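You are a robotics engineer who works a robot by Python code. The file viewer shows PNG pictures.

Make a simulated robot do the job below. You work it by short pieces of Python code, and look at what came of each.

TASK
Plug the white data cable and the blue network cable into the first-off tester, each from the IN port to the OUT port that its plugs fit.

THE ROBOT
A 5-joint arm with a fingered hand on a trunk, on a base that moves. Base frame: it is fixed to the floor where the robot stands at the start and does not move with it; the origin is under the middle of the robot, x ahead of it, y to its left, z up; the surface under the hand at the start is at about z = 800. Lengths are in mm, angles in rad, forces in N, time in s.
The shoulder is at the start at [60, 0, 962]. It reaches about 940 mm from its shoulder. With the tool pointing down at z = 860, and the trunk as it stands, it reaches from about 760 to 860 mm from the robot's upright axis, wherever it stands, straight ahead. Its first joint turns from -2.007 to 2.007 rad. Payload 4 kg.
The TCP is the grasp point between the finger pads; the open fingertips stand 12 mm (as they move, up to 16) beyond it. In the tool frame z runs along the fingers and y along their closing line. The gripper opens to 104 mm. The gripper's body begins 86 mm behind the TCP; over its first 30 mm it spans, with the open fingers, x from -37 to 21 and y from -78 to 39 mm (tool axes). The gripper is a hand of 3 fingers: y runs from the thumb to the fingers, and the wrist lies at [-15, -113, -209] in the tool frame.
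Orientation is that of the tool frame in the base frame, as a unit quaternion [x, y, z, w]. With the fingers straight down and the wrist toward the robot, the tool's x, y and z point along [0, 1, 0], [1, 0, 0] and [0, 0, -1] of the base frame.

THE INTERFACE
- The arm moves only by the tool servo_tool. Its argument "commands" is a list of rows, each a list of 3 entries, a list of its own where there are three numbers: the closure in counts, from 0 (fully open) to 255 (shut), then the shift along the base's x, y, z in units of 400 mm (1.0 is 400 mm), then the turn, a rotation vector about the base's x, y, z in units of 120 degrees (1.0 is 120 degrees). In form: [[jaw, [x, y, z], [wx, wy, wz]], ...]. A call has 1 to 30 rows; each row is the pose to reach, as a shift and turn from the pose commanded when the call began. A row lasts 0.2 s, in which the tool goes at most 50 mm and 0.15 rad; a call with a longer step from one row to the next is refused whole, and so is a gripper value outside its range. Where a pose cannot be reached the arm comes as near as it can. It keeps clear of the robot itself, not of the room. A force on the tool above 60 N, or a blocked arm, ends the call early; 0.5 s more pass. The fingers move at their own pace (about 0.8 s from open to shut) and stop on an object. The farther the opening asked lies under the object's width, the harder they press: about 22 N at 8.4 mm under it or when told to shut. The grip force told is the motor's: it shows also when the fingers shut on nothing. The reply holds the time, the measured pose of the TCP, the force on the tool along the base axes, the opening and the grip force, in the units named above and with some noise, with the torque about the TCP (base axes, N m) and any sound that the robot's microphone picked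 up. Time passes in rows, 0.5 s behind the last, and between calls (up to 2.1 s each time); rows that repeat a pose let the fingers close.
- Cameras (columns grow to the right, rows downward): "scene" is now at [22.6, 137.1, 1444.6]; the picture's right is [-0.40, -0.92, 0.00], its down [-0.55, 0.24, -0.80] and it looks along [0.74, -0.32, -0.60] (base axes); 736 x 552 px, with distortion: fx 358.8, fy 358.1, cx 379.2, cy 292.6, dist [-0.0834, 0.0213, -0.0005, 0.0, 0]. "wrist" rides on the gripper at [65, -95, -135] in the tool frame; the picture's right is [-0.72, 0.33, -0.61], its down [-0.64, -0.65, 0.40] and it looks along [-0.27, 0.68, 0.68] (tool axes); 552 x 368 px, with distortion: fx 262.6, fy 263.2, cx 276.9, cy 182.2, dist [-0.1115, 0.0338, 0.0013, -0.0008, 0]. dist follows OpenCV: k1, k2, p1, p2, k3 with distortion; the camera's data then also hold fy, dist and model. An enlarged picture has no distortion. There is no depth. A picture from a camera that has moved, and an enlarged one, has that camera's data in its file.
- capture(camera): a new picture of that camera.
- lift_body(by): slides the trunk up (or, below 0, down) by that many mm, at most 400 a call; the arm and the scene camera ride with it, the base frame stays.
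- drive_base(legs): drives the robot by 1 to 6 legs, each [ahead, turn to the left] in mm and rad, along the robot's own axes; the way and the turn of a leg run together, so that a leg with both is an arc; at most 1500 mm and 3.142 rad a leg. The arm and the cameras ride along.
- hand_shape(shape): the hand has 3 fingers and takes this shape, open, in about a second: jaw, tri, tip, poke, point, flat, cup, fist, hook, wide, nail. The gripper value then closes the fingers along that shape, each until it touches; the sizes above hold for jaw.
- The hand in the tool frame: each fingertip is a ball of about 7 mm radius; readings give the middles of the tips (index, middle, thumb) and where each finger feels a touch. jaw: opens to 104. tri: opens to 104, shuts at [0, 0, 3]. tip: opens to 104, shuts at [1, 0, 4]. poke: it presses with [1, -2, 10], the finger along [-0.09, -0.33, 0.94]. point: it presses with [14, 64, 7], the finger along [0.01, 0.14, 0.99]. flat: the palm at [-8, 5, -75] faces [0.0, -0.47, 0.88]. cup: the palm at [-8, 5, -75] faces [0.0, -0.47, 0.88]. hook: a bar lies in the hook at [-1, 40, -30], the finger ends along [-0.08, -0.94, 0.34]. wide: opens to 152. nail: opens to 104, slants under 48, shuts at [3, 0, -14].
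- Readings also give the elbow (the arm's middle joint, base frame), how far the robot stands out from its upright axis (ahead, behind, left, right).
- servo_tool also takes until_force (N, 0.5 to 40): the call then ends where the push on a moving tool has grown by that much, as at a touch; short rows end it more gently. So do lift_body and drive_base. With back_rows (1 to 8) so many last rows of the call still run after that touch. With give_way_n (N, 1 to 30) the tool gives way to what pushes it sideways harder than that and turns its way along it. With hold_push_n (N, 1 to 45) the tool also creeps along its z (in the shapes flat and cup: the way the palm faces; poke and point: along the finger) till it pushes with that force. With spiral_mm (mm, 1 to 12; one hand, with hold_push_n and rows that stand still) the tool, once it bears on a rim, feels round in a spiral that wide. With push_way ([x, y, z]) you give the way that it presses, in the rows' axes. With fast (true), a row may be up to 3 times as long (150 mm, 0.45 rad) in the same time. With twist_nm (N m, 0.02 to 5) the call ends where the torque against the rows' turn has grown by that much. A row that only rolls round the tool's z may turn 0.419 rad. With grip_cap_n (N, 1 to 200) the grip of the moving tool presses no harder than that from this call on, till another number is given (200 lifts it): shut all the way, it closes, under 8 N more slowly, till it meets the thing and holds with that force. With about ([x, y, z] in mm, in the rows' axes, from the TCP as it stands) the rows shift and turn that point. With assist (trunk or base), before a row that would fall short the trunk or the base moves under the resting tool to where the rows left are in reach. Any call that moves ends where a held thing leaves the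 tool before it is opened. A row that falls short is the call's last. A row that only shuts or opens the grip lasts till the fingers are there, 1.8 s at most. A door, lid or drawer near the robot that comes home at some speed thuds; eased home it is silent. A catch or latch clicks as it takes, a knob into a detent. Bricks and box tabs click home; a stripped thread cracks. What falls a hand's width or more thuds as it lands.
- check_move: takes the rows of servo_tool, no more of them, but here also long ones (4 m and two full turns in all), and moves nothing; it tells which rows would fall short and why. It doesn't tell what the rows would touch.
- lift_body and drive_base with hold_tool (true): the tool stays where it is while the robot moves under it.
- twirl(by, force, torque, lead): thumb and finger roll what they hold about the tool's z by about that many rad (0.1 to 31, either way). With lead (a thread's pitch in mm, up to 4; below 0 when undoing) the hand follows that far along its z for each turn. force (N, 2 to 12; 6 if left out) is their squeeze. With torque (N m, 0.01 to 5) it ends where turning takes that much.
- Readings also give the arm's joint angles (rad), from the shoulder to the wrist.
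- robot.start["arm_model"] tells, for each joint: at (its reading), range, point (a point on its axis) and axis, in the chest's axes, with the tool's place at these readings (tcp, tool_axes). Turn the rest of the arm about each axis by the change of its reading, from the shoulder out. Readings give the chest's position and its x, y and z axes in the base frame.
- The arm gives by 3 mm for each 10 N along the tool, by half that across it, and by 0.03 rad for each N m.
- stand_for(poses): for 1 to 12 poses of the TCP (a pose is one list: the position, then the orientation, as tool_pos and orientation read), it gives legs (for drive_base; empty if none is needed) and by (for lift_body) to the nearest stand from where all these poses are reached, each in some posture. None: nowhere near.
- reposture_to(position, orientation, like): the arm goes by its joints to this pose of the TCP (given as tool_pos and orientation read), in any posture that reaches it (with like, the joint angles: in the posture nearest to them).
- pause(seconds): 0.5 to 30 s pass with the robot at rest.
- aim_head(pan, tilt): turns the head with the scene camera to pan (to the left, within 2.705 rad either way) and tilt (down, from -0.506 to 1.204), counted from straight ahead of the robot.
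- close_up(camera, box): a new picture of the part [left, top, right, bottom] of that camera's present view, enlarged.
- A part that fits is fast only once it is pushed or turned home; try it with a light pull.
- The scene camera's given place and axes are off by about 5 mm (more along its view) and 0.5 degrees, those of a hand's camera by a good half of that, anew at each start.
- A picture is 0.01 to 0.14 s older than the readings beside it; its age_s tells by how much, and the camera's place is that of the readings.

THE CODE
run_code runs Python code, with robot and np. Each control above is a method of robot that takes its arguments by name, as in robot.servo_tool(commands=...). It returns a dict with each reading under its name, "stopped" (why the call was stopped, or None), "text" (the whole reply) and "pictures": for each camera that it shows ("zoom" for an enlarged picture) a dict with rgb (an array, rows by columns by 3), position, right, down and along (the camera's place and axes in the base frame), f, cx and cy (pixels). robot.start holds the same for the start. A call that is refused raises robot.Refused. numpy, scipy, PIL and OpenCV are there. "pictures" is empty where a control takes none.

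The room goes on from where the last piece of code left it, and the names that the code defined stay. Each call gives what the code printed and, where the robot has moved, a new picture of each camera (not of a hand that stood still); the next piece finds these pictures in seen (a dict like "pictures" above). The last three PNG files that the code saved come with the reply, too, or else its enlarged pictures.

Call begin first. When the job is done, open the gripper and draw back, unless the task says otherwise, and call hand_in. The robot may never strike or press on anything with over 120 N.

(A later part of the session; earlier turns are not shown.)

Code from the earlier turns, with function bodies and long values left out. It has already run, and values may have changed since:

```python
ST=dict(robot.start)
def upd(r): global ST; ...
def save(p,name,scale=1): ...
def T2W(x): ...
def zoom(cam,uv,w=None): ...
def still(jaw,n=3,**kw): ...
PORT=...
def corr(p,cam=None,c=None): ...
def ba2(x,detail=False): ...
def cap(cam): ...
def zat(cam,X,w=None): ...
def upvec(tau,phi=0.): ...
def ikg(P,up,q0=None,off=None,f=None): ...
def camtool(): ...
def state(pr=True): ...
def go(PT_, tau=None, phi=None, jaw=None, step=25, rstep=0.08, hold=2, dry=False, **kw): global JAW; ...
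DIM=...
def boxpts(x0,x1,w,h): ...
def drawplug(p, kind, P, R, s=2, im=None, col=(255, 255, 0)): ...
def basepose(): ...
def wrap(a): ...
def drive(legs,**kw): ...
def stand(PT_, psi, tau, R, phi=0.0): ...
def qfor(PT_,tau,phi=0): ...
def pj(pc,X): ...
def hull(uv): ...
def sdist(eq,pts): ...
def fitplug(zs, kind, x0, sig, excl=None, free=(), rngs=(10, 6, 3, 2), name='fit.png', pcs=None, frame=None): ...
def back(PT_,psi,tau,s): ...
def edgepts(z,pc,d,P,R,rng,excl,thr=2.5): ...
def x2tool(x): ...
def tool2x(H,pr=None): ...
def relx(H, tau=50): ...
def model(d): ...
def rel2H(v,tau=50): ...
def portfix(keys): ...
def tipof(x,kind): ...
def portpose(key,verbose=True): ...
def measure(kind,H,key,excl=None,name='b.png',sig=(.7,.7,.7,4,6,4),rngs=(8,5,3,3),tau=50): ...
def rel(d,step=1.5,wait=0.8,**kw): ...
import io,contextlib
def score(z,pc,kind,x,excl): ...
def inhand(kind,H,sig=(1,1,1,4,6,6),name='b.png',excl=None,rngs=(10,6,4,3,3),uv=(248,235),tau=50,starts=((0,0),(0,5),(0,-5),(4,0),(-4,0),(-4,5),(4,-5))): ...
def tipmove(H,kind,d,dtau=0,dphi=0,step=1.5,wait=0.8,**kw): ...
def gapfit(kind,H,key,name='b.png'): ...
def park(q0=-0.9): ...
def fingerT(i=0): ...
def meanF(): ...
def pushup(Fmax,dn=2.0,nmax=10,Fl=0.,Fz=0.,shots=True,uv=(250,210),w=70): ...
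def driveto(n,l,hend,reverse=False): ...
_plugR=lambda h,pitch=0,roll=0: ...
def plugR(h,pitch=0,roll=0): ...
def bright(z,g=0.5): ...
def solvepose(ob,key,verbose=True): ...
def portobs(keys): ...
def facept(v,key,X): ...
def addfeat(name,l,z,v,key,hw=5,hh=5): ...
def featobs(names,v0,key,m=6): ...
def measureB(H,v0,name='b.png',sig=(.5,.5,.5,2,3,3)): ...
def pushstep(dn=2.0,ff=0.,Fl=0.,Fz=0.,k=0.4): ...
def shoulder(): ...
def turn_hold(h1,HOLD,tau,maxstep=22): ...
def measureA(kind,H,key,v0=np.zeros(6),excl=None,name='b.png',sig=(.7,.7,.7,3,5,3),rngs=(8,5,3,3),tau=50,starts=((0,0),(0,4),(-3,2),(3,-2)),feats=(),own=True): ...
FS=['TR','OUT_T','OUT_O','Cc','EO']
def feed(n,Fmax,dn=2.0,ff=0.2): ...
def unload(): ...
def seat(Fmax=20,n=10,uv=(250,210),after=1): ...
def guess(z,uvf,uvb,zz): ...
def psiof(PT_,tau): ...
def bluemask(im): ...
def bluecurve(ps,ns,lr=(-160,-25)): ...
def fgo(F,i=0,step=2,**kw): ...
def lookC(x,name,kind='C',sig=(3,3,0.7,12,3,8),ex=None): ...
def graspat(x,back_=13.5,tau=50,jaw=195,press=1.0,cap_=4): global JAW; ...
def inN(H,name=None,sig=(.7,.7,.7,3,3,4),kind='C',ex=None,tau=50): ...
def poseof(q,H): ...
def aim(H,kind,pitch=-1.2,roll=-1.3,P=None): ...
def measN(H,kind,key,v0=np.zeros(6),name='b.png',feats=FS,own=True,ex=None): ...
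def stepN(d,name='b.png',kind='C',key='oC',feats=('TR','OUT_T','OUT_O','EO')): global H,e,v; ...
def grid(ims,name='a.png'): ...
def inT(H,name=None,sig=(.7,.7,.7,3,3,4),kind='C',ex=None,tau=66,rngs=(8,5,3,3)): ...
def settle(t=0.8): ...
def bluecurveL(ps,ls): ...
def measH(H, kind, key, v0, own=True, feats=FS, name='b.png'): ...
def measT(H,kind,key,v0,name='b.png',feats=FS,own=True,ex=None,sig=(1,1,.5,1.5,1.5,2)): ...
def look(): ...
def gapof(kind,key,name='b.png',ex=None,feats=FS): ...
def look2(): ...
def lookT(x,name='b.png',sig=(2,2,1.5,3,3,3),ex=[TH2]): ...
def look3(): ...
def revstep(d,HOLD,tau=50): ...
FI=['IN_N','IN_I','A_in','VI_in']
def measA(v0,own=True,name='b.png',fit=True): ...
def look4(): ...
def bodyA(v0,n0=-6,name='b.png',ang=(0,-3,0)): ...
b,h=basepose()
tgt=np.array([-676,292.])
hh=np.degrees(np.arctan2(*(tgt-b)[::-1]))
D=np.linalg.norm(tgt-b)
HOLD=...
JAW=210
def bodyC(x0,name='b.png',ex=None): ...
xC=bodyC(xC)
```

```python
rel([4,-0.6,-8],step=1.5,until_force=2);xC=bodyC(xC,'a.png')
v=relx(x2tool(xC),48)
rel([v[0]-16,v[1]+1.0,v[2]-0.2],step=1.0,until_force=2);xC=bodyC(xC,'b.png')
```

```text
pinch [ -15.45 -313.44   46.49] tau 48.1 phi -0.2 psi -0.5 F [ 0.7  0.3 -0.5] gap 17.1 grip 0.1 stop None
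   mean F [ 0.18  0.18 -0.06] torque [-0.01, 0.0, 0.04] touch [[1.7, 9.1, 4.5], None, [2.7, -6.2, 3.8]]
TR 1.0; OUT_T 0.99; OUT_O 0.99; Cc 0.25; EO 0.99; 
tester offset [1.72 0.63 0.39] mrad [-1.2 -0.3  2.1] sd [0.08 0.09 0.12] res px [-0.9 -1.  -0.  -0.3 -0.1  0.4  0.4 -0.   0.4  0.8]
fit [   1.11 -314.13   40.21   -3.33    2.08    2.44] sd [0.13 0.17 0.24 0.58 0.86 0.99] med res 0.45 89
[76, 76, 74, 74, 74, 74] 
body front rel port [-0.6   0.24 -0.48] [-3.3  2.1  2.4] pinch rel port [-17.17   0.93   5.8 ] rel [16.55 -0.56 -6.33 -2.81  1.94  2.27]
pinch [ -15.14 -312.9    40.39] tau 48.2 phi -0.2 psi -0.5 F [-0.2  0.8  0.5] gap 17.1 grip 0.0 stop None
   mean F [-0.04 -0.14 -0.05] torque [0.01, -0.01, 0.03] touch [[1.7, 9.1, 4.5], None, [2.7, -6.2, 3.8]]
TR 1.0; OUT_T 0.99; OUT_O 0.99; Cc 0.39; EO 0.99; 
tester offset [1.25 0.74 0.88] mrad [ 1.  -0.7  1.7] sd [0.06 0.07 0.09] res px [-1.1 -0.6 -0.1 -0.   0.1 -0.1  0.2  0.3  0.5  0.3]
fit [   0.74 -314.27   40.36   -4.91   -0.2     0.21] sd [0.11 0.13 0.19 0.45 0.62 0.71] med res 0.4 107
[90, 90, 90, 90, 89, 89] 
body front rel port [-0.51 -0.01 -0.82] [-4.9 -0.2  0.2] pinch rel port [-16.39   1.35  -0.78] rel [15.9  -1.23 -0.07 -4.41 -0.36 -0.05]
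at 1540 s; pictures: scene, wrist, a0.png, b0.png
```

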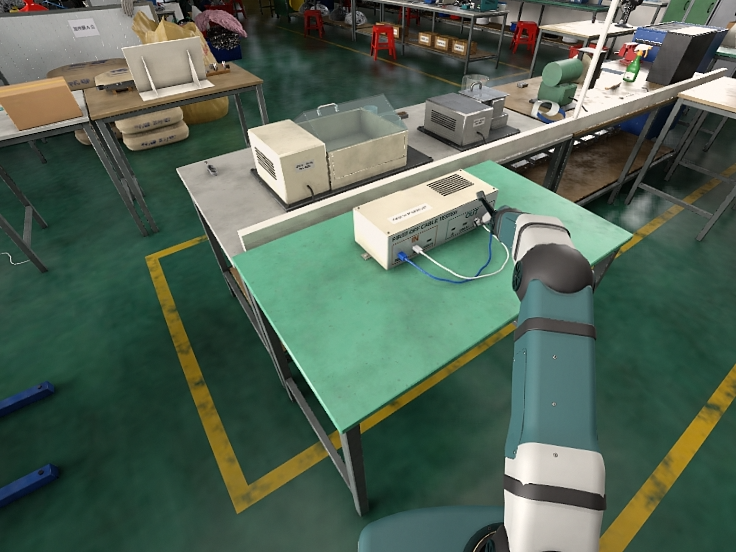

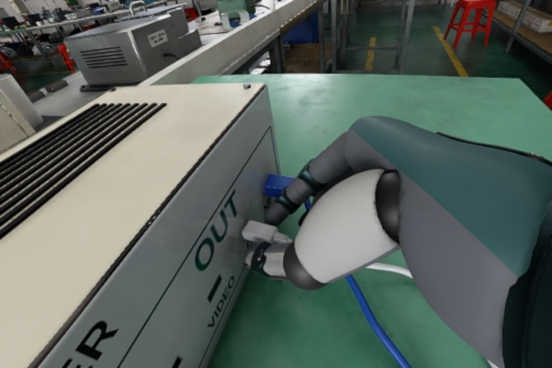

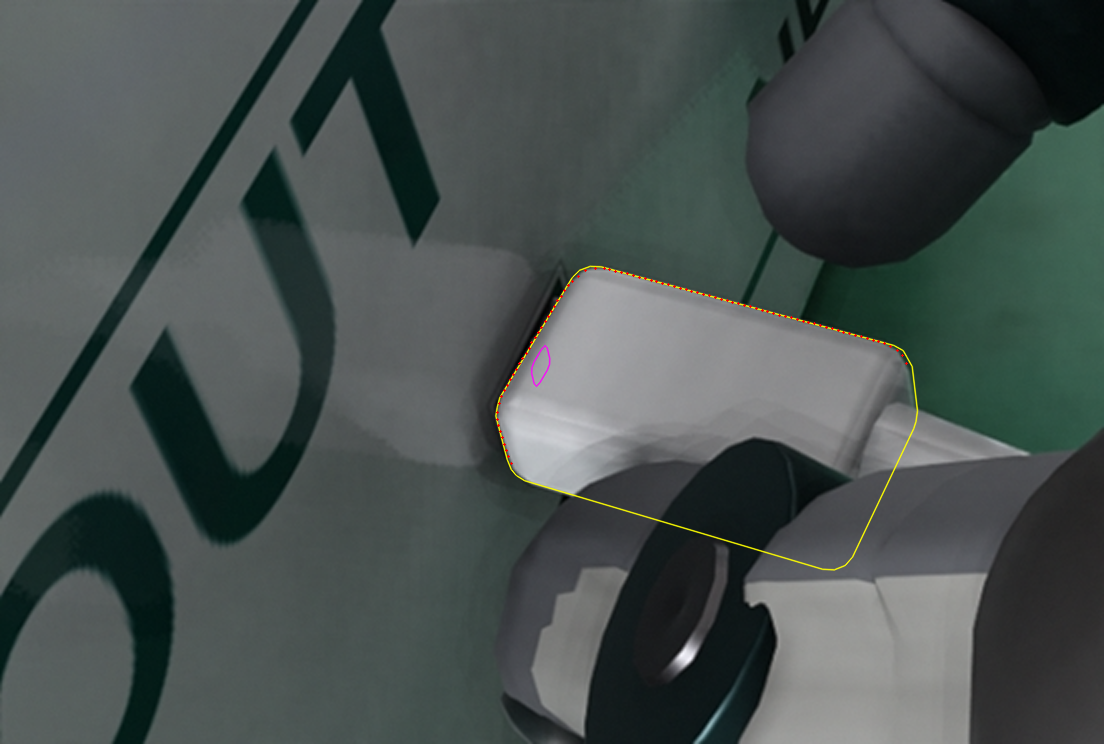

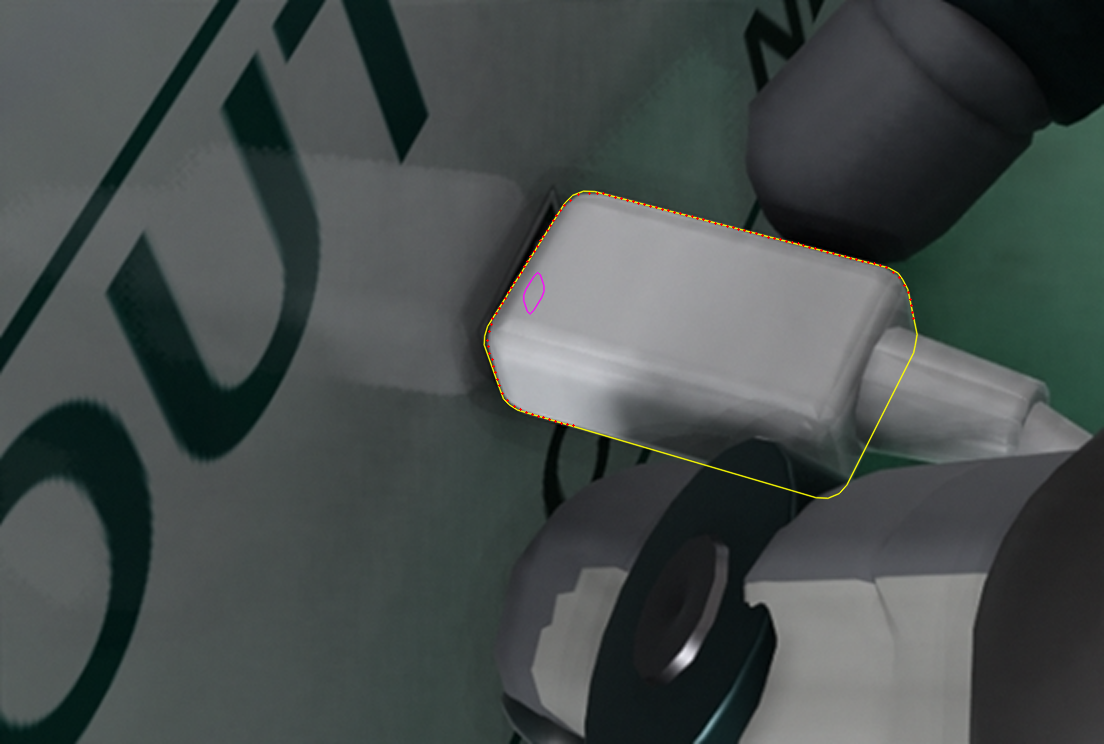

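```python
JAW=255;still(255,6,grip_cap_n=3);state();still(255,4,grip_cap_n=14);settle(0.6);state();print(meanF().round(1),ST['fingertips'])
xC=bodyC(xC,'a.png')
for i in range(3):
    F=meanF()
    r=rel([1.6,np.clip(0.2*F[1],-0.7,0.7),np.clip(0.2*F[2],-0.7,0.7)-0.15],step=0.7,until_force=10)
    if meanF()[0]<-8: break
xC=bodyC(xC,'b.png')
```

```text
pinch [ -15.22 -313.18   40.51] tau 48.2 phi -0.3 psi -0.5 F [-1.  -1.6  0.6] gap 5.4 grip 2.7 stop None
pinch [ -15.48 -314.47   40.22] tau 48.3 phi -0.3 psi -0.5 F [-2.1 -3.7 -0.3] gap 5.6 grip 14.0 stop None
[-1.6 -3.3  0. ] [[5.5, 11.4, 4.7], [-8.3, -3.1, -59.4], [-0.1, -9.6, 2.8]]
TR 1.0; OUT_T 0.98; OUT_O 0.99; Cc 0.4; EO 0.98; 
tester offset [2.1  0.56 1.5 ] mrad [-0.3 -2.4  3.3] sd [0.06 0.06 0.08] res px [-0.9 -0.2  0.1 -0.  -0.5 -0.1  0.6  0.1  0.6  0.2]
fit [   1.5  -314.48   41.72    3.51   -0.41   -4.11] sd [0.12 0.15 0.22 0.61 1.15 0.92] med res 0.42 78
[58, 58, 57, 57, 57, 57] 
body front rel port [-0.6  -0.04 -0.08] [ 3.5 -0.4 -4.1] pinch rel port [-17.58  -0.03  -1.57] rel [16.99  0.15  1.42  4.02 -0.68 -4.43]
pinch [ -14.66 -312.18   40.57] tau 48.0 phi -0.2 psi -0.4 F [-4.2  0.3  0.6] gap 4.9 grip 14.5 stop None
   mean F [-4.01 -0.11  0.35] torque [-0.01, 0.04, 0.0] touch [[0.5, 6.7, 4.2], None, [1.7, -6.3, 3.0]]
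pinch [ -13.4  -312.98   42.94] tau 48.1 phi -0.4 psi -0.3 F [-6.1  0.3  0.6] gap 3.6 grip 13.5 stop None
   mean F [-6.11 -0.24  1.14] torque [0.01, 0.0, -0.04] touch [[1.0, 7.3, 5.1], None, [-0.4, -5.8, 3.1]]
pinch [ -13.01 -314.62   42.65] tau 48.0 phi -0.4 psi -0.3 F [-8.5 -0.5  1.4] gap 3.5 grip 14.0 stop None
   mean F [-8.87 -0.24  1.34] torque [-0.01, 0.01, -0.02] touch [[1.6, 7.0, 5.2], None, [-0.5, -6.5, 3.5]]
TR 0.99; OUT_T 0.99; OUT_O 0.99; Cc 0.26; EO 0.99; 
tester offset [ 1.12 -0.97  2.46] mrad [-1.6  2.1  0.6] sd [0.07 0.08 0.1 ] res px [-1.1 -0.8 -0.1 -0.3  0.1  0.4  0.3 -0.1  0.4  0.6]
fit [   0.86 -315.96   42.     -4.64    0.04    0.71] sd [0.12 0.15 0.2  0.51 0.74 0.82] med res 0.48 81
[60, 60, 60, 60, 60, 59] 
body front rel port [-0.25  0.01 -0.76] [-4.6  0.   0.7] pinch rel port [-14.13   1.35  -0.11] rel [13.88 -1.26 -0.64 -4.3   0.06  0.36]
at 1549 s; pictures: scene, wrist, a0.png, b0.png
```

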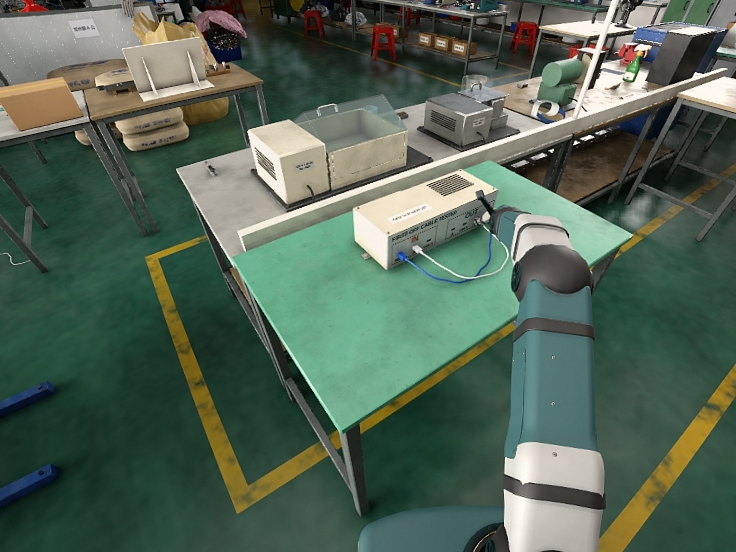

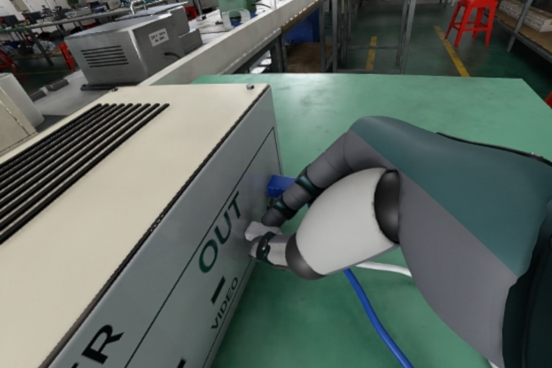

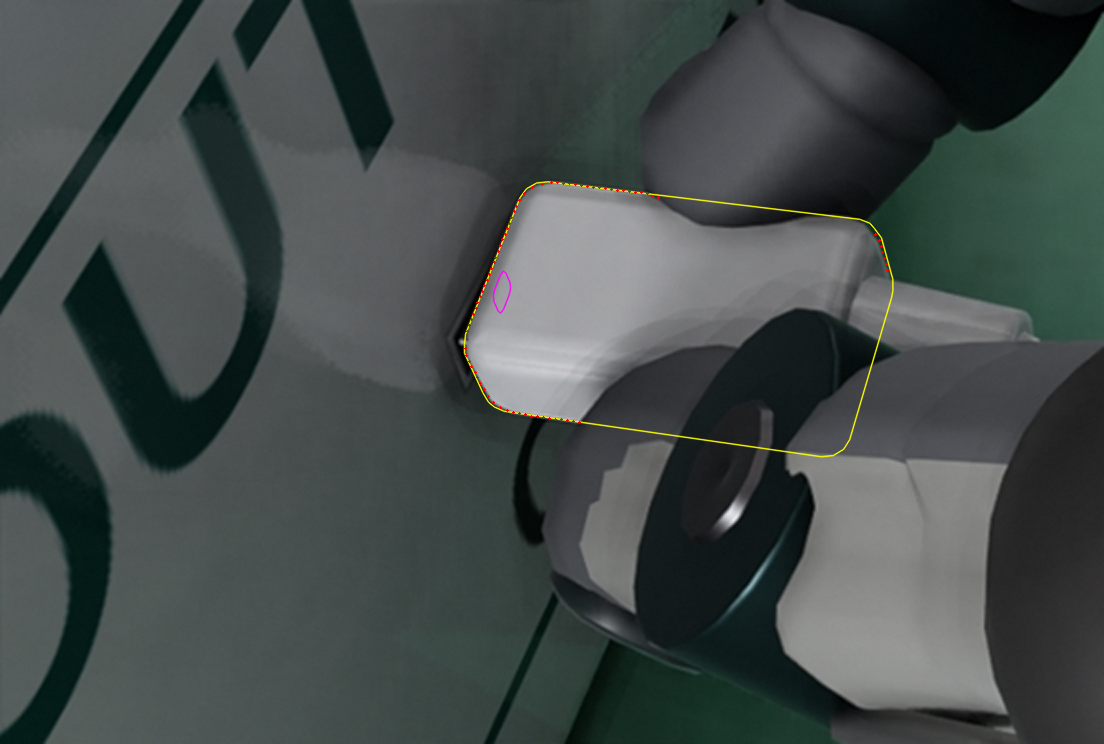

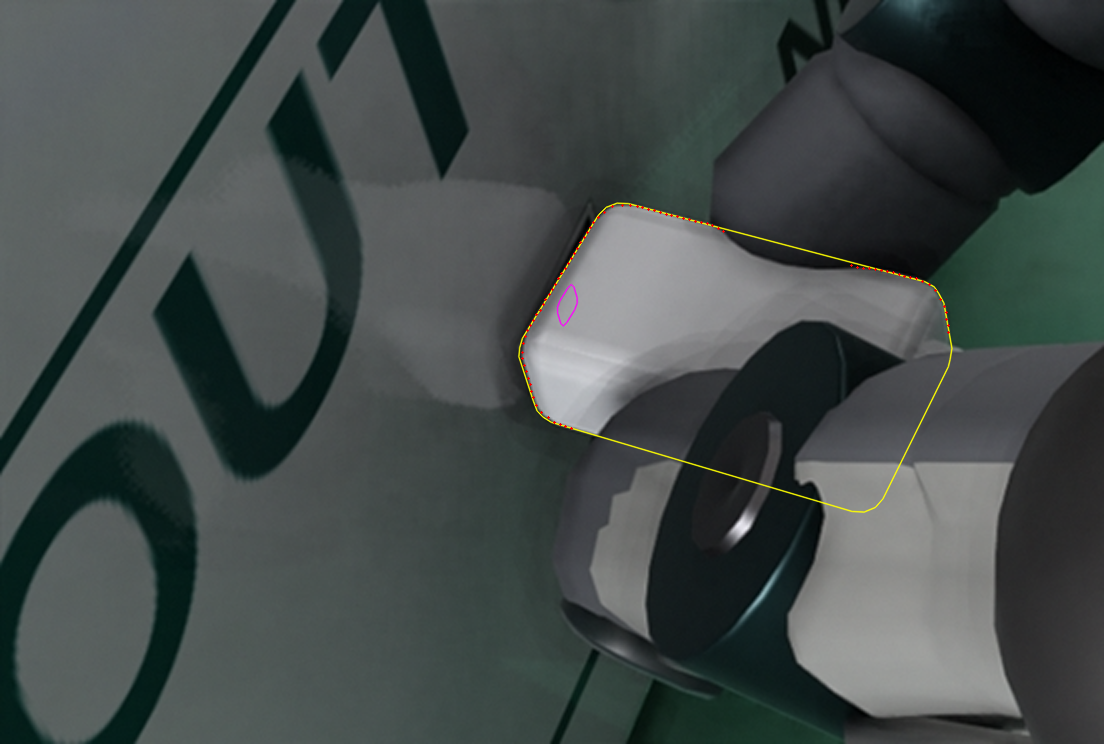

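```python
r=rel([1.3,-1.0,-0.3],step=0.7,until_force=10);xC=bodyC(xC,'a.png')
if meanF()[0]>-12:
    r=rel([1.3,np.clip(0.2*xC[3],-0.9,0.9),-0.1],step=0.7,until_force=10);xC=bodyC(xC,'b.png')
```

```text
pinch [ -11.17 -314.31   40.85] tau 48.0 phi -0.3 psi -0.3 F [-9.6 -0.8  1.6] gap 3.5 grip 13.6 stop None
   mean F [-9.66  0.15  1.52] torque [0.0, 0.02, -0.03] touch [[0.5, 7.6, 4.8], None, [-1.2, -5.1, 3.1]]
TR 1.0; OUT_T 0.99; OUT_O 0.99; Cc 0.28; EO 0.99; 
tester offset [1.86 0.32 0.67] mrad [-1.5  0.1  2.7] sd [0.07 0.09 0.11] res px [-0.9 -0.8 -0.1 -0.4 -0.1  0.7  0.4 -0.2  0.4  0.8]
fit [   2.12 -314.75   40.36   -1.57    0.05   -1.03] sd [0.13 0.16 0.21 0.57 0.82 0.97] med res 0.47 78
[56, 56, 56, 56, 56, 56] 
body front rel port [ 0.26 -0.08 -0.61] [-1.6  0.1 -1. ] pinch rel port [-13.04   0.37  -0.12] rel [13.3  -0.39 -0.48 -1.31  0.08 -1.37]
pinch [ -10.38 -314.32   41.87] tau 48.1 phi -0.3 psi -0.3 F [-9.3 -1.4  1. ] gap 6.0 grip 13.9 stop None
   mean F [-10.4   -0.86   0.93] torque [0.0, 0.0, 0.02] touch [[0.7, 5.9, 4.3], None, [0.5, -6.3, 3.3]]
TR 1.0; OUT_T 0.99; OUT_O 0.98; Cc 0.28; EO 0.98; 
tester offset [1.17 1.06 2.52] mrad [0.5 0.2 3.3] sd [0.06 0.08 0.1 ] res px [-0.7 -1.  -0.2 -0.1  0.5 -0.   0.   0.3  0.3  0.5]
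fit [   1.55 -313.97   42.22   -1.8    -1.06   -1.83] sd [0.13 0.17 0.22 0.54 0.77 0.92] med res 0.48 78
[56, 56, 56, 56, 55, 55] 
body front rel port [ 0.38 -0.03 -0.6 ] [-1.8 -1.1 -1.8] pinch rel port [-11.55  -0.37  -0.95] rel [11.93  0.4   0.34 -1.54 -1.11 -2.14]
at 1553 s; pictures: scene, wrist, a0.png, b0.png
```

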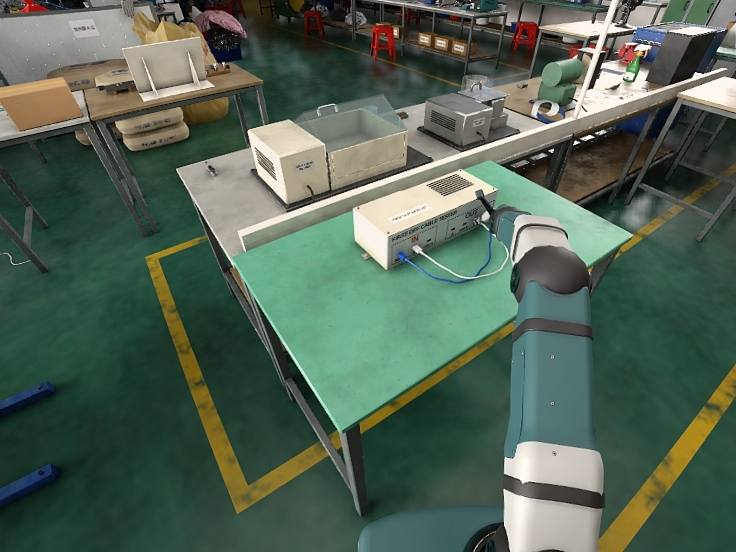

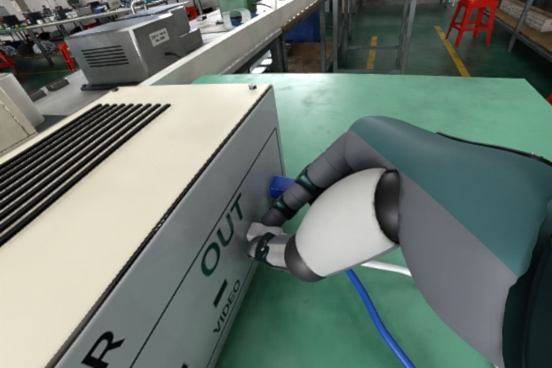

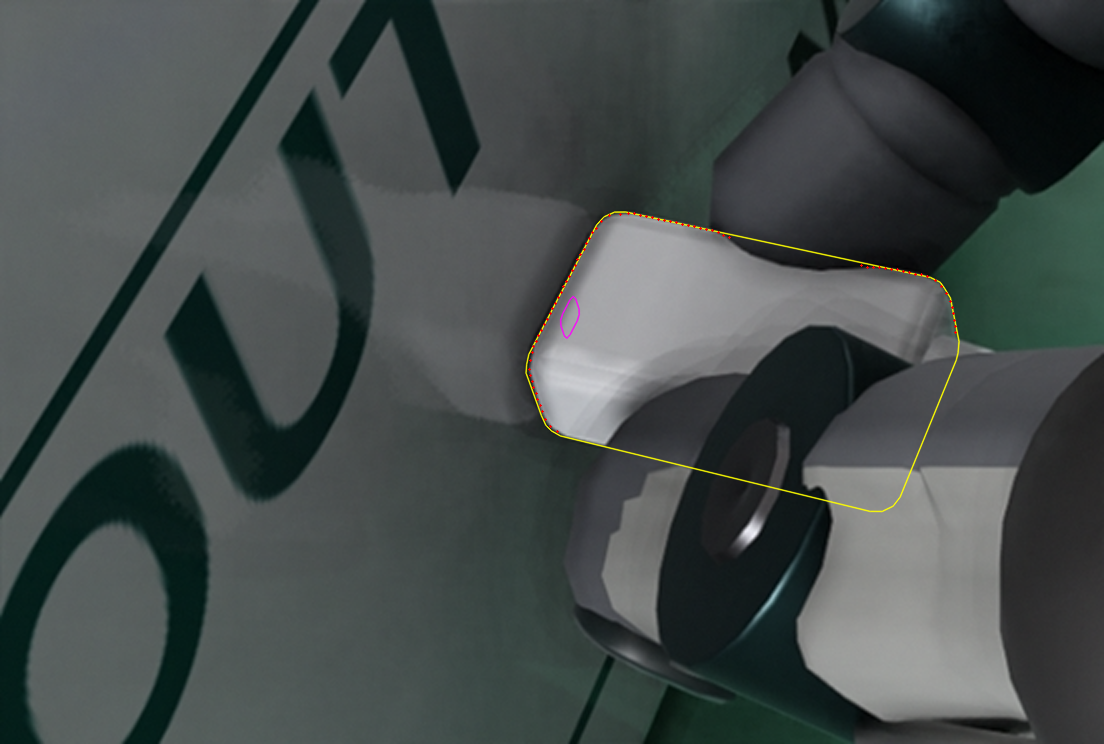

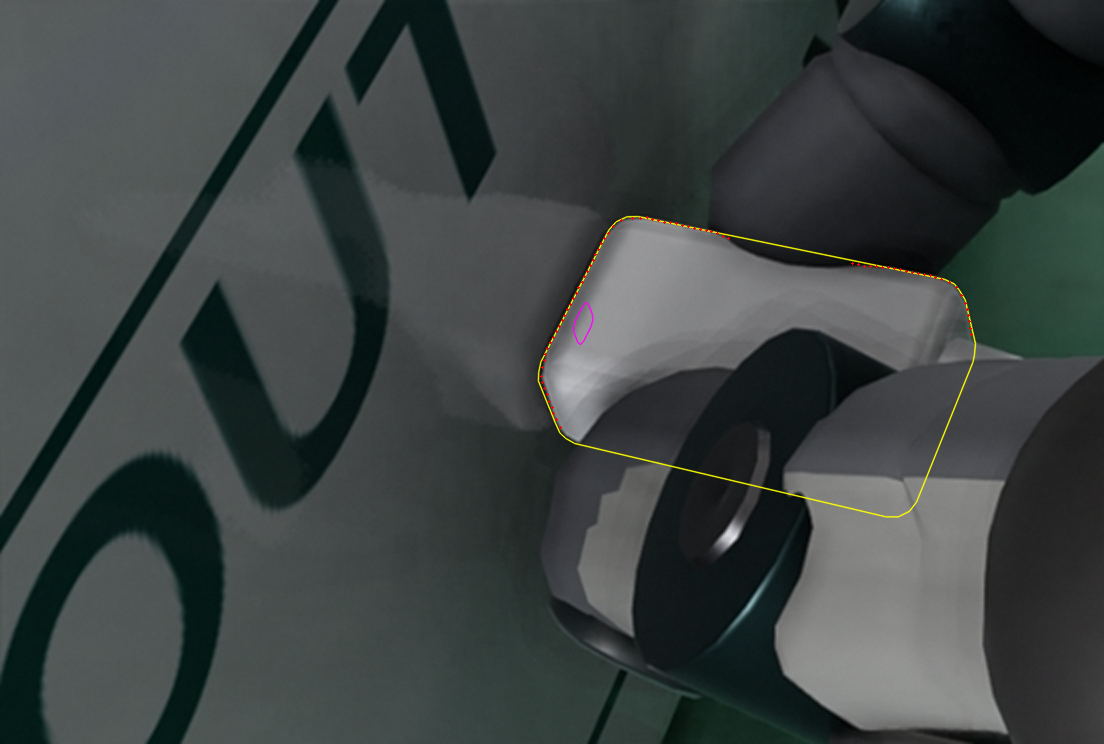

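```python
for i in range(5):
    F=meanF()
    if F[0]>-2.5: break
    rel([0.35*F[0],0.2*F[1],0.2*F[2]],step=1.0)
for j in (228,212):
    still(j,3);JAW=j;state()
rel([-3,0.5,9],step=1.5,until_force=3,wait=0.5);xC=bodyC(xC,'a.png')
rel([-10,0,25],step=4,until_force=3,wait=0.5)
go((-30,-345,85),46,0,step=6,until_force=3);settle(0.8);state()
xC=gapof('C','oC',name='b.png')
```

```text
pinch [ -11.37 -313.59   40.9 ] tau 48.0 phi -0.3 psi -0.2 F [-4.1 -1.4  0.1] gap 5.4 grip 13.9 stop None
   mean F [-3.89 -1.43  0.46] torque [0.0, 0.0, 0.01] touch [[1.8, 6.8, 3.9], None, [0.9, -5.2, 2.6]]
pinch [ -11.8  -313.65   40.85] tau 48.0 phi -0.3 psi -0.3 F [-1.5 -1.5  0.9] gap 5.2 grip 14.3 stop None
   mean F [-1.52 -1.29  0.29] torque [0.04, -0.01, 0.06] touch [[1.7, 7.6, 4.6], None, [2.0, -6.0, 2.7]]
pinch [ -11.43 -313.42   40.71] tau 48.0 phi -0.3 psi -0.3 F [0.7 0.1 0.9] gap 9.0 grip 0.2 stop None
pinch [ -11.49 -313.57   40.81] tau 48.0 phi -0.3 psi -0.3 F [-0.2  0.6 -0.3] gap 17.6 grip 0.1 stop None
pinch [ -15.69 -314.44   50.3 ] tau 47.9 phi -0.2 psi -0.5 F [ 0.6 -1.   0.5] gap 17.6 grip 0.0 stop None
   mean F [-0.   -0.21 -0.02] torque [-0.01, 0.01, 0.0] touch [[1.7, 7.6, 4.6], None, [2.0, -6.0, 2.7]]
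TR 1.0; OUT_T 0.99; OUT_O 0.99; Cc 0.25; EO 0.99; 
tester offset [ 1.25 -0.26  2.09] mrad [-1.6  0.2  1.3] sd [0.07 0.08 0.11] res px [-0.8 -1.  -0.1 -0.1  0.1  0.   0.2  0.2  0.4  0.6]
fit [   1.51 -315.13   42.03   -1.57   -1.79    0.7 ] sd [0.14 0.17 0.24 0.55 0.8  0.94] med res 0.04 87
[74, 74, 74, 74, 74, 74] 
body front rel port [ 0.25  0.13 -0.36] [-1.6 -1.8  0.7] pinch rel port [-16.94   0.81   7.91] rel [17.21 -0.55 -8.25 -1.08 -1.73  0.55]
pinch [ -24.79 -313.92   75.36] tau 47.8 phi -0.1 psi -0.8 F [-0.  -1.1 -0.5] gap 17.6 grip 0.1 stop None
   mean F [ 0.2   0.32 -0.04] torque [0.0, -0.03, 0.03] touch [[1.7, 7.6, 4.6], None, [2.0, -6.0, 2.7]]
pinch [ -31.35 -344.07   84.14] tau 46.2 phi -0.0 psi -1.6 F [ 0.9 -0.6  0.2] gap 17.6 grip 0.0 stop None
TR 0.99; OUT_T 0.93; OUT_O 0.99; Cc 0.34; EO 0.99; 
tester offset [0.59 1.67 1.26] mrad [ 2.2 -2.3  2.3] sd [0.06 0.05 0.11] res px [ 0.2 -0.2 -0.5  0.5  0.3 -0.4  0.   0.1]
fit [   0.78 -313.11   41.19   -0.89   -1.94    0.91] sd [0.11 0.08 0.21 0.26 0.73 0.87] med res 0.08 143
body front rel port [ 0.19  0.23 -0.37] [-0.9 -1.9  0.9]
at 1568 s; pictures: scene, wrist, a0.png, b0.png
```

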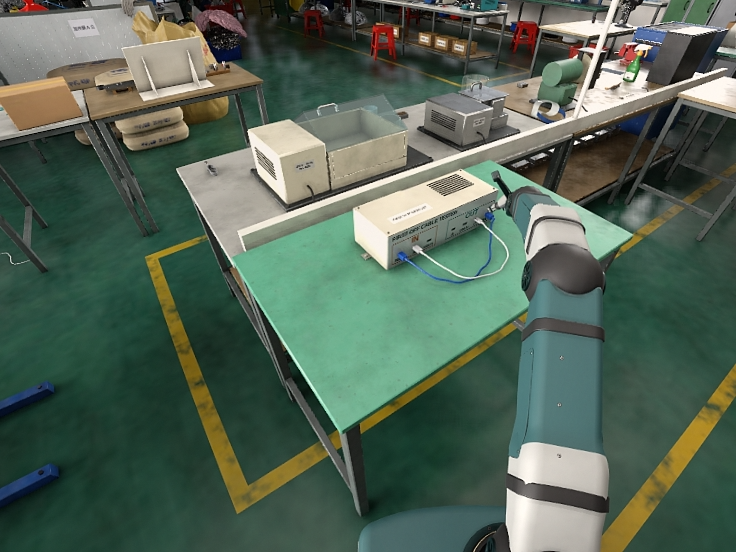

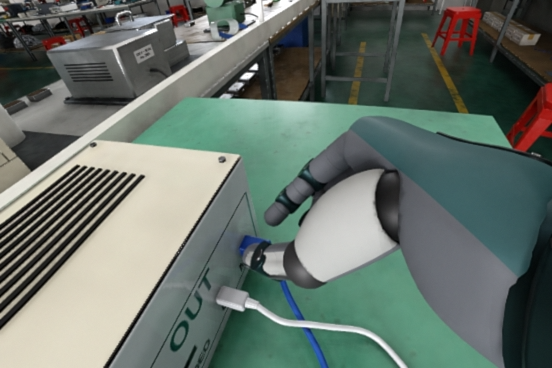

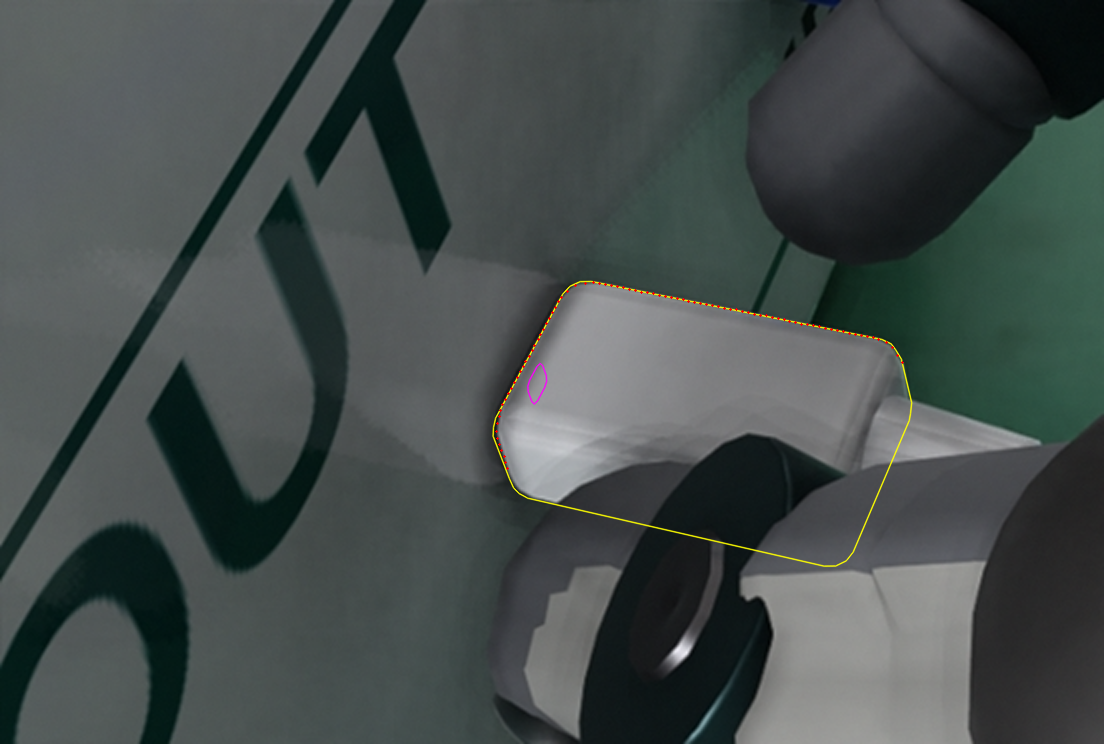

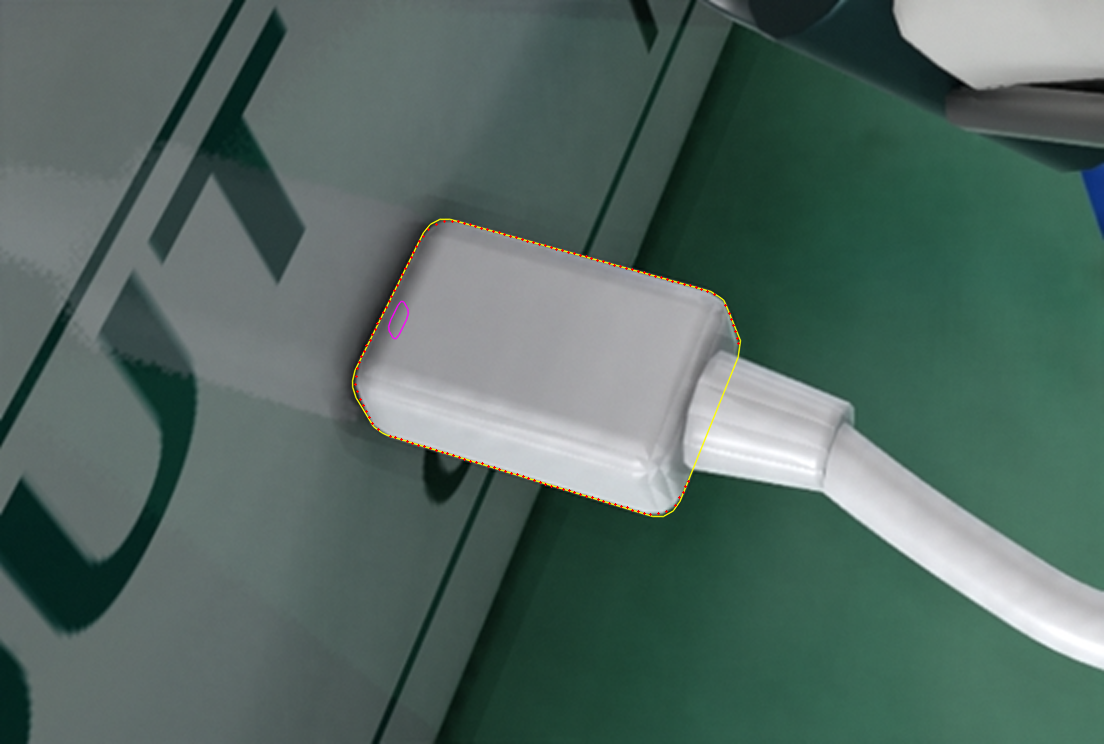

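```python
go((-34,-300,85),46,0,step=8,until_force=3);settle(0.6)
xN=gapof('N','oN',name=None)
ims=[bright(zat('wrist',T2W([-10,-360,40])),0.7)['rgb'],bright(zat('wrist',T2W([-10,-315,40])),0.7)['rgb']]
go((-70,-290,130),48,0,step=12);go((-70,-90,130),48,0,step=20);go((-34,-70,92),48,0,step=8,until_force=3);settle(0.8);state()
x=gapof('N','iN',name=None,feats=FI);x=gapof('A','iA',name=None,feats=FI)
ims+=[bright(zat('wrist',T2W([-10,-35,40])),0.7)['rgb'],bright(zat('wrist',T2W([-10,-85,40])),0.7)['rgb']]
grid(ims)
```

```text
TR 0.99; OUT_T 0.99; OUT_O 0.99; Cc 0.34; EO 0.99; 
tester offset [0.51 0.35 1.41] mrad [-0.8  0.5  3.8] sd [0.1  0.11 0.14] res px [-0.6 -0.9  0.  -0.3 -0.2  0.5  0.4 -0.1  0.3  0.6]
fit [   0.24 -359.28   41.32   -0.75   -0.19    0.31] sd [0.11 0.19 0.21 0.47 0.57 0.91] med res 0.5 85
body front rel port [-0.27  0.37 -0.39] [-0.7 -0.2  0.3]
pinch [-33.36 -68.74  91.88] tau 48.2 phi -0.1 psi 13.2 F [0.3 0.7 0.4] gap 17.6 grip 0.1 stop None
IN_N 1.0; IN_I 0.98; A_in 0.28; VI_in 0.59; 
tester offset [ 1.8  -0.5  -0.09] mrad [-1.8  0.5  0.5] sd [0.76 0.59 1.11] res px [-0.   0.   0.2 -0.  -0.2  0. ]
fit [  2.13 -35.1   39.81   1.4    0.73  -0.78] sd [0.14 0.05 0.21 0.18 0.75 0.22] med res 0.45 166
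body front rel port [ 0.33  0.39 -0.4 ] [ 1.4  0.7 -0.8]
IN_N 1.0; IN_I 0.98; A_in 0.28; VI_in 0.59; 
tester offset [ 1.84 -0.51 -0.02] mrad [-2.   0.4  0.4] sd [0.66 0.6  0.98] res px [-0.   0.   0.2 -0.  -0.2  0. ]
fit [  1.97 -85.1   40.08   0.02  -0.33   0.97] sd [0.17 0.14 0.26 0.63 1.16 1.13] med res 0.06 80
body front rel port [ 0.13  0.42 -0.2 ] [ 0.  -0.3  1. ]
at 1578 s; pictures: scene, wrist, a.png
```

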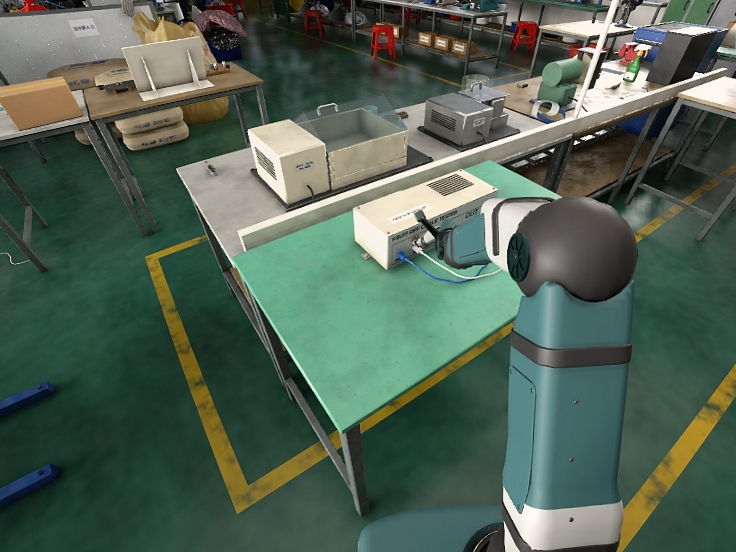

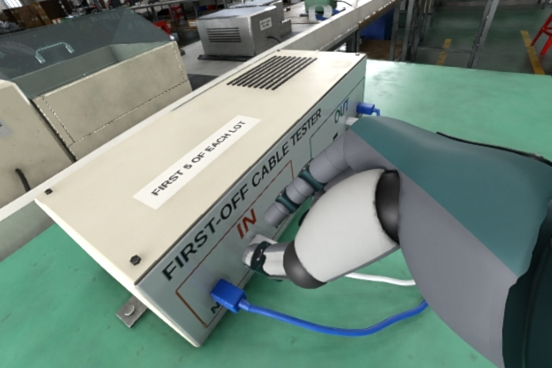

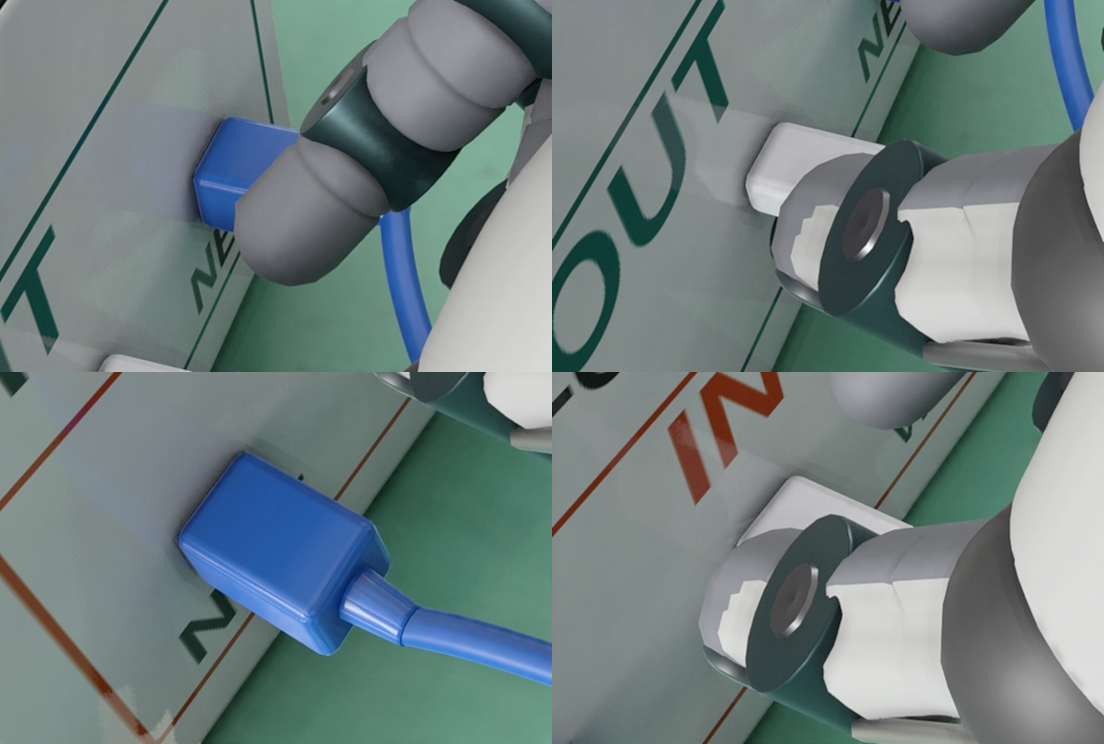

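```python
go((-60,-80,125),46,0,step=12);go((-60,-230,125),42,0,step=20);go((-30,-245,88),40,0,step=8,until_force=3);settle(0.8);state()
z=zat('wrist',T2W([-10,-345,40]));save(bright(z,0.7),'a.png',2.5)
xN=gapof('N','oN',name='b.png');xC=gapof('C','oC',name=None)
```

```text
pinch [ -30.29 -245.41   87.89] tau 40.2 phi 0.3 psi 6.5 F [-0.3  0.9  0.6] gap 17.6 grip 0.0 stop None
TR 0.99; OUT_T 0.99; OUT_O 0.98; Cc 0.25; EO 0.97; 
tester offset [1.04 0.94 1.59] mrad [-1.9  0.3  1.7] sd [0.1  0.11 0.11] res px [-0.4 -0.1 -0.6 -0.6 -0.4 -0.1  0.2 -0.   0.5  0.4  0.7  0.3]
fit [   0.84 -358.88   41.52   -0.86    1.34    0.41] sd [0.12 0.23 0.21 0.64 0.71 1.4 ] med res 0.84 74
body front rel port [-0.2   0.18 -0.37] [-0.9  1.3  0.4]
TR 0.99; OUT_T 0.99; OUT_O 0.98; Cc 0.25; EO 0.97; 
tester offset [0.97 0.92 1.49] mrad [-2.   0.3  1.7] sd [0.08 0.11 0.13] res px [-0.4 -0.  -0.6 -0.6 -0.4 -0.1  0.2 -0.   0.5  0.4  0.7  0.2]
fit [   1.23 -314.1    41.72   -0.82    2.01    2.79] sd [0.12 0.19 0.23 0.73 0.9  1.08] med res 1.05 59
body front rel port [ 0.26 -0.03 -0.06] [-0.8  2.   2.8]
at 1585 s; pictures: scene, wrist, a.png, b0.png
```

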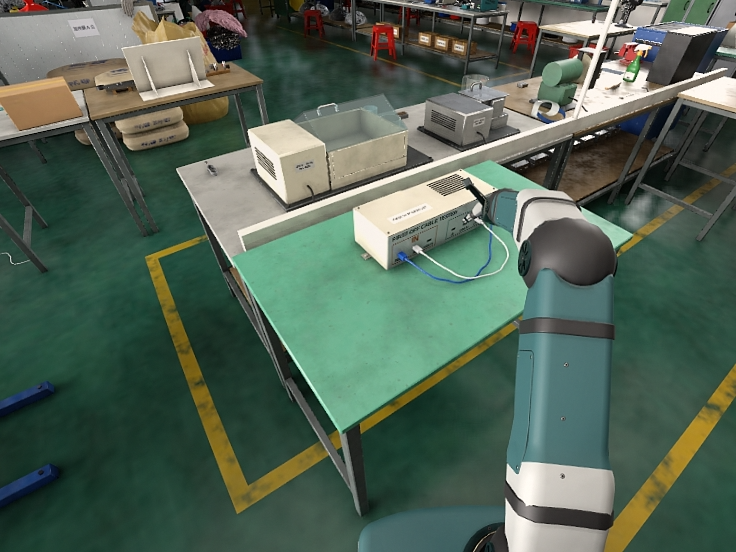

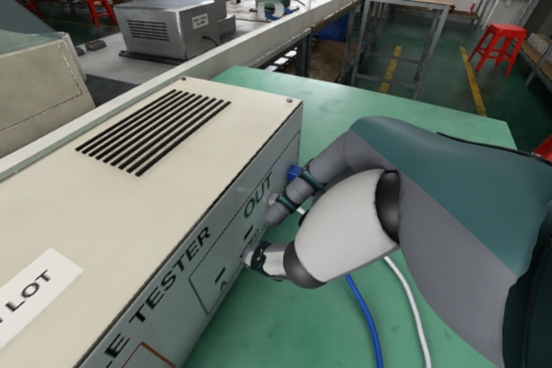

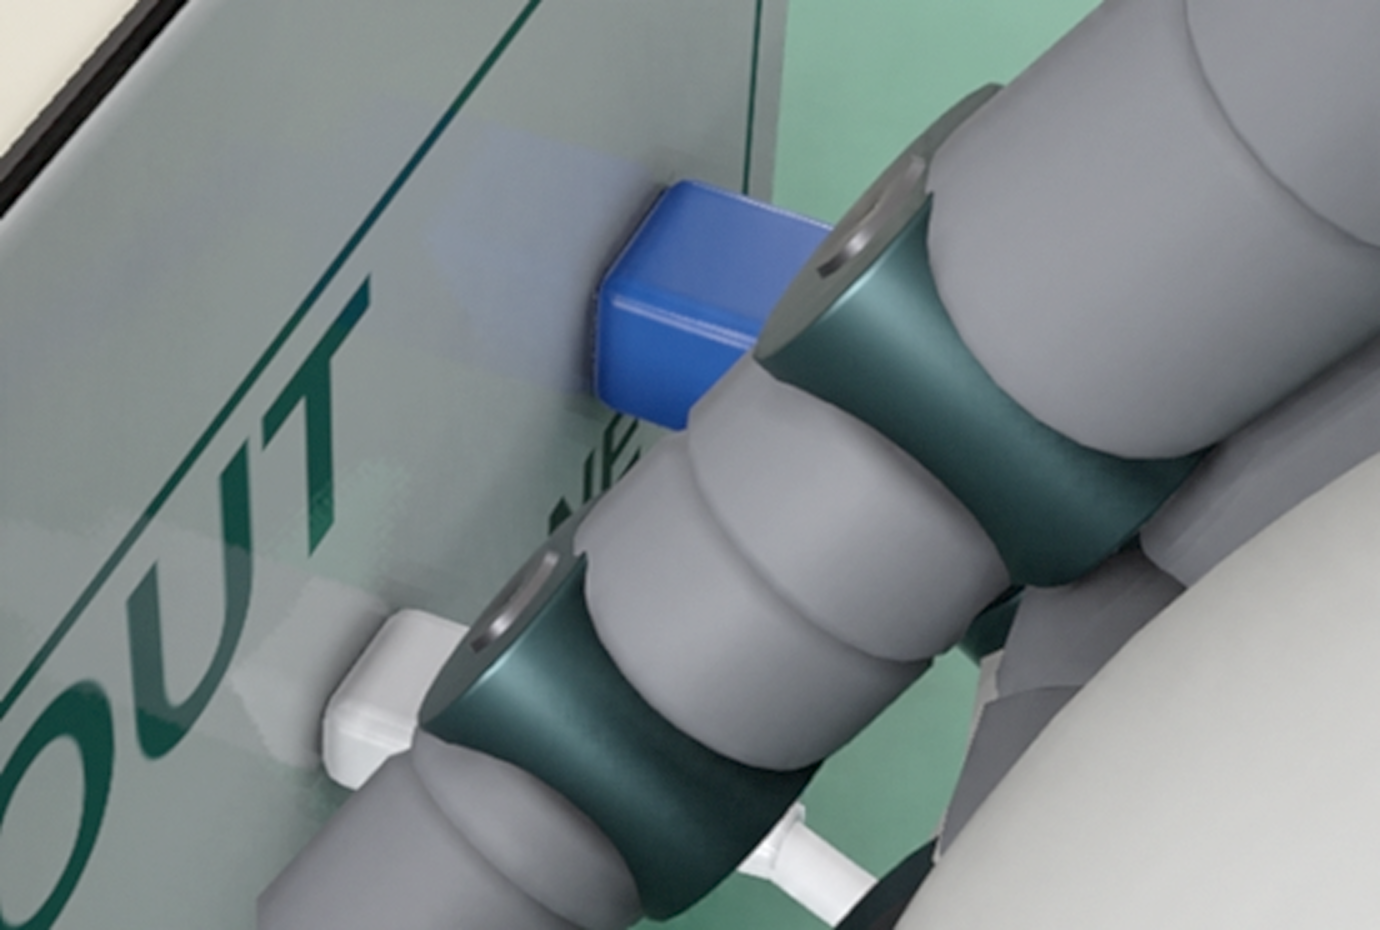

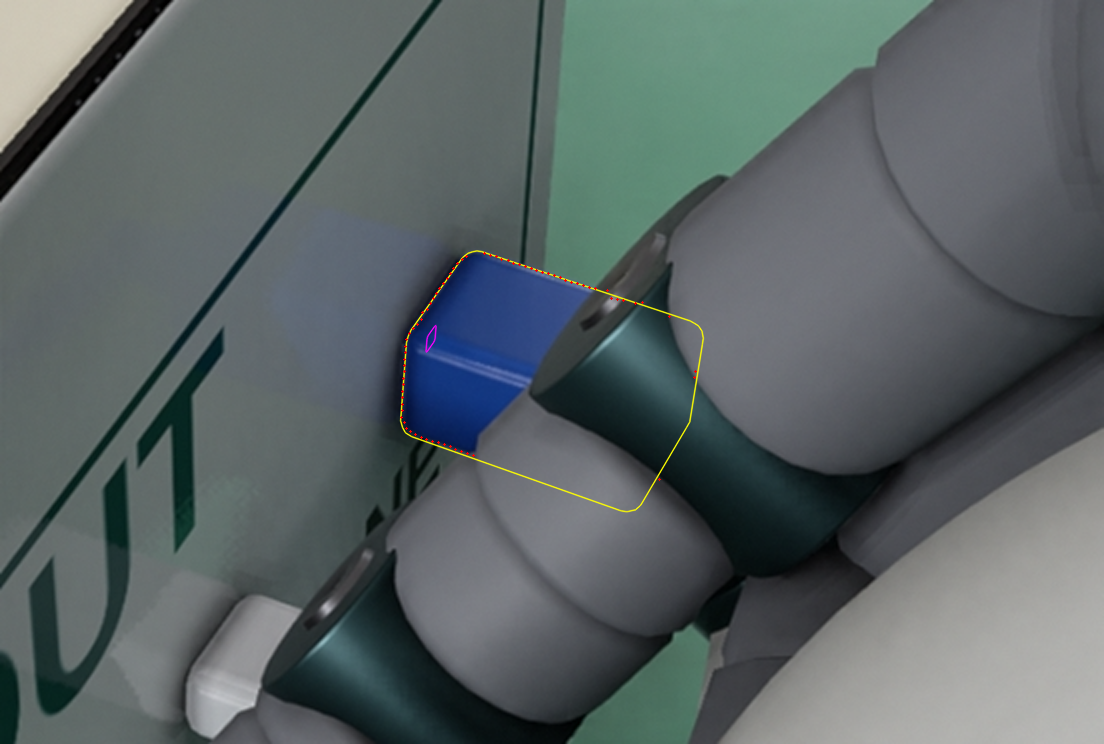

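```python
go((-70,-250,130),45,0,step=12);go((-230,-330,220),48,0,step=25)
JAW=0;still(0,5,grip_cap_n=200)
upd(robot.pause(seconds=5));state()
save(zat('scene',T2W([-70,-200,40]),200),'a.png',1.6)
```

```text
pinch [-230.35 -331.24  222.01] tau 48.2 phi 0.1 psi -14.0 F [-0.2 -1.   0.8] gap 104.2 grip 0.1 stop None
at 1596 s; pictures: scene, wrist, a.png
```

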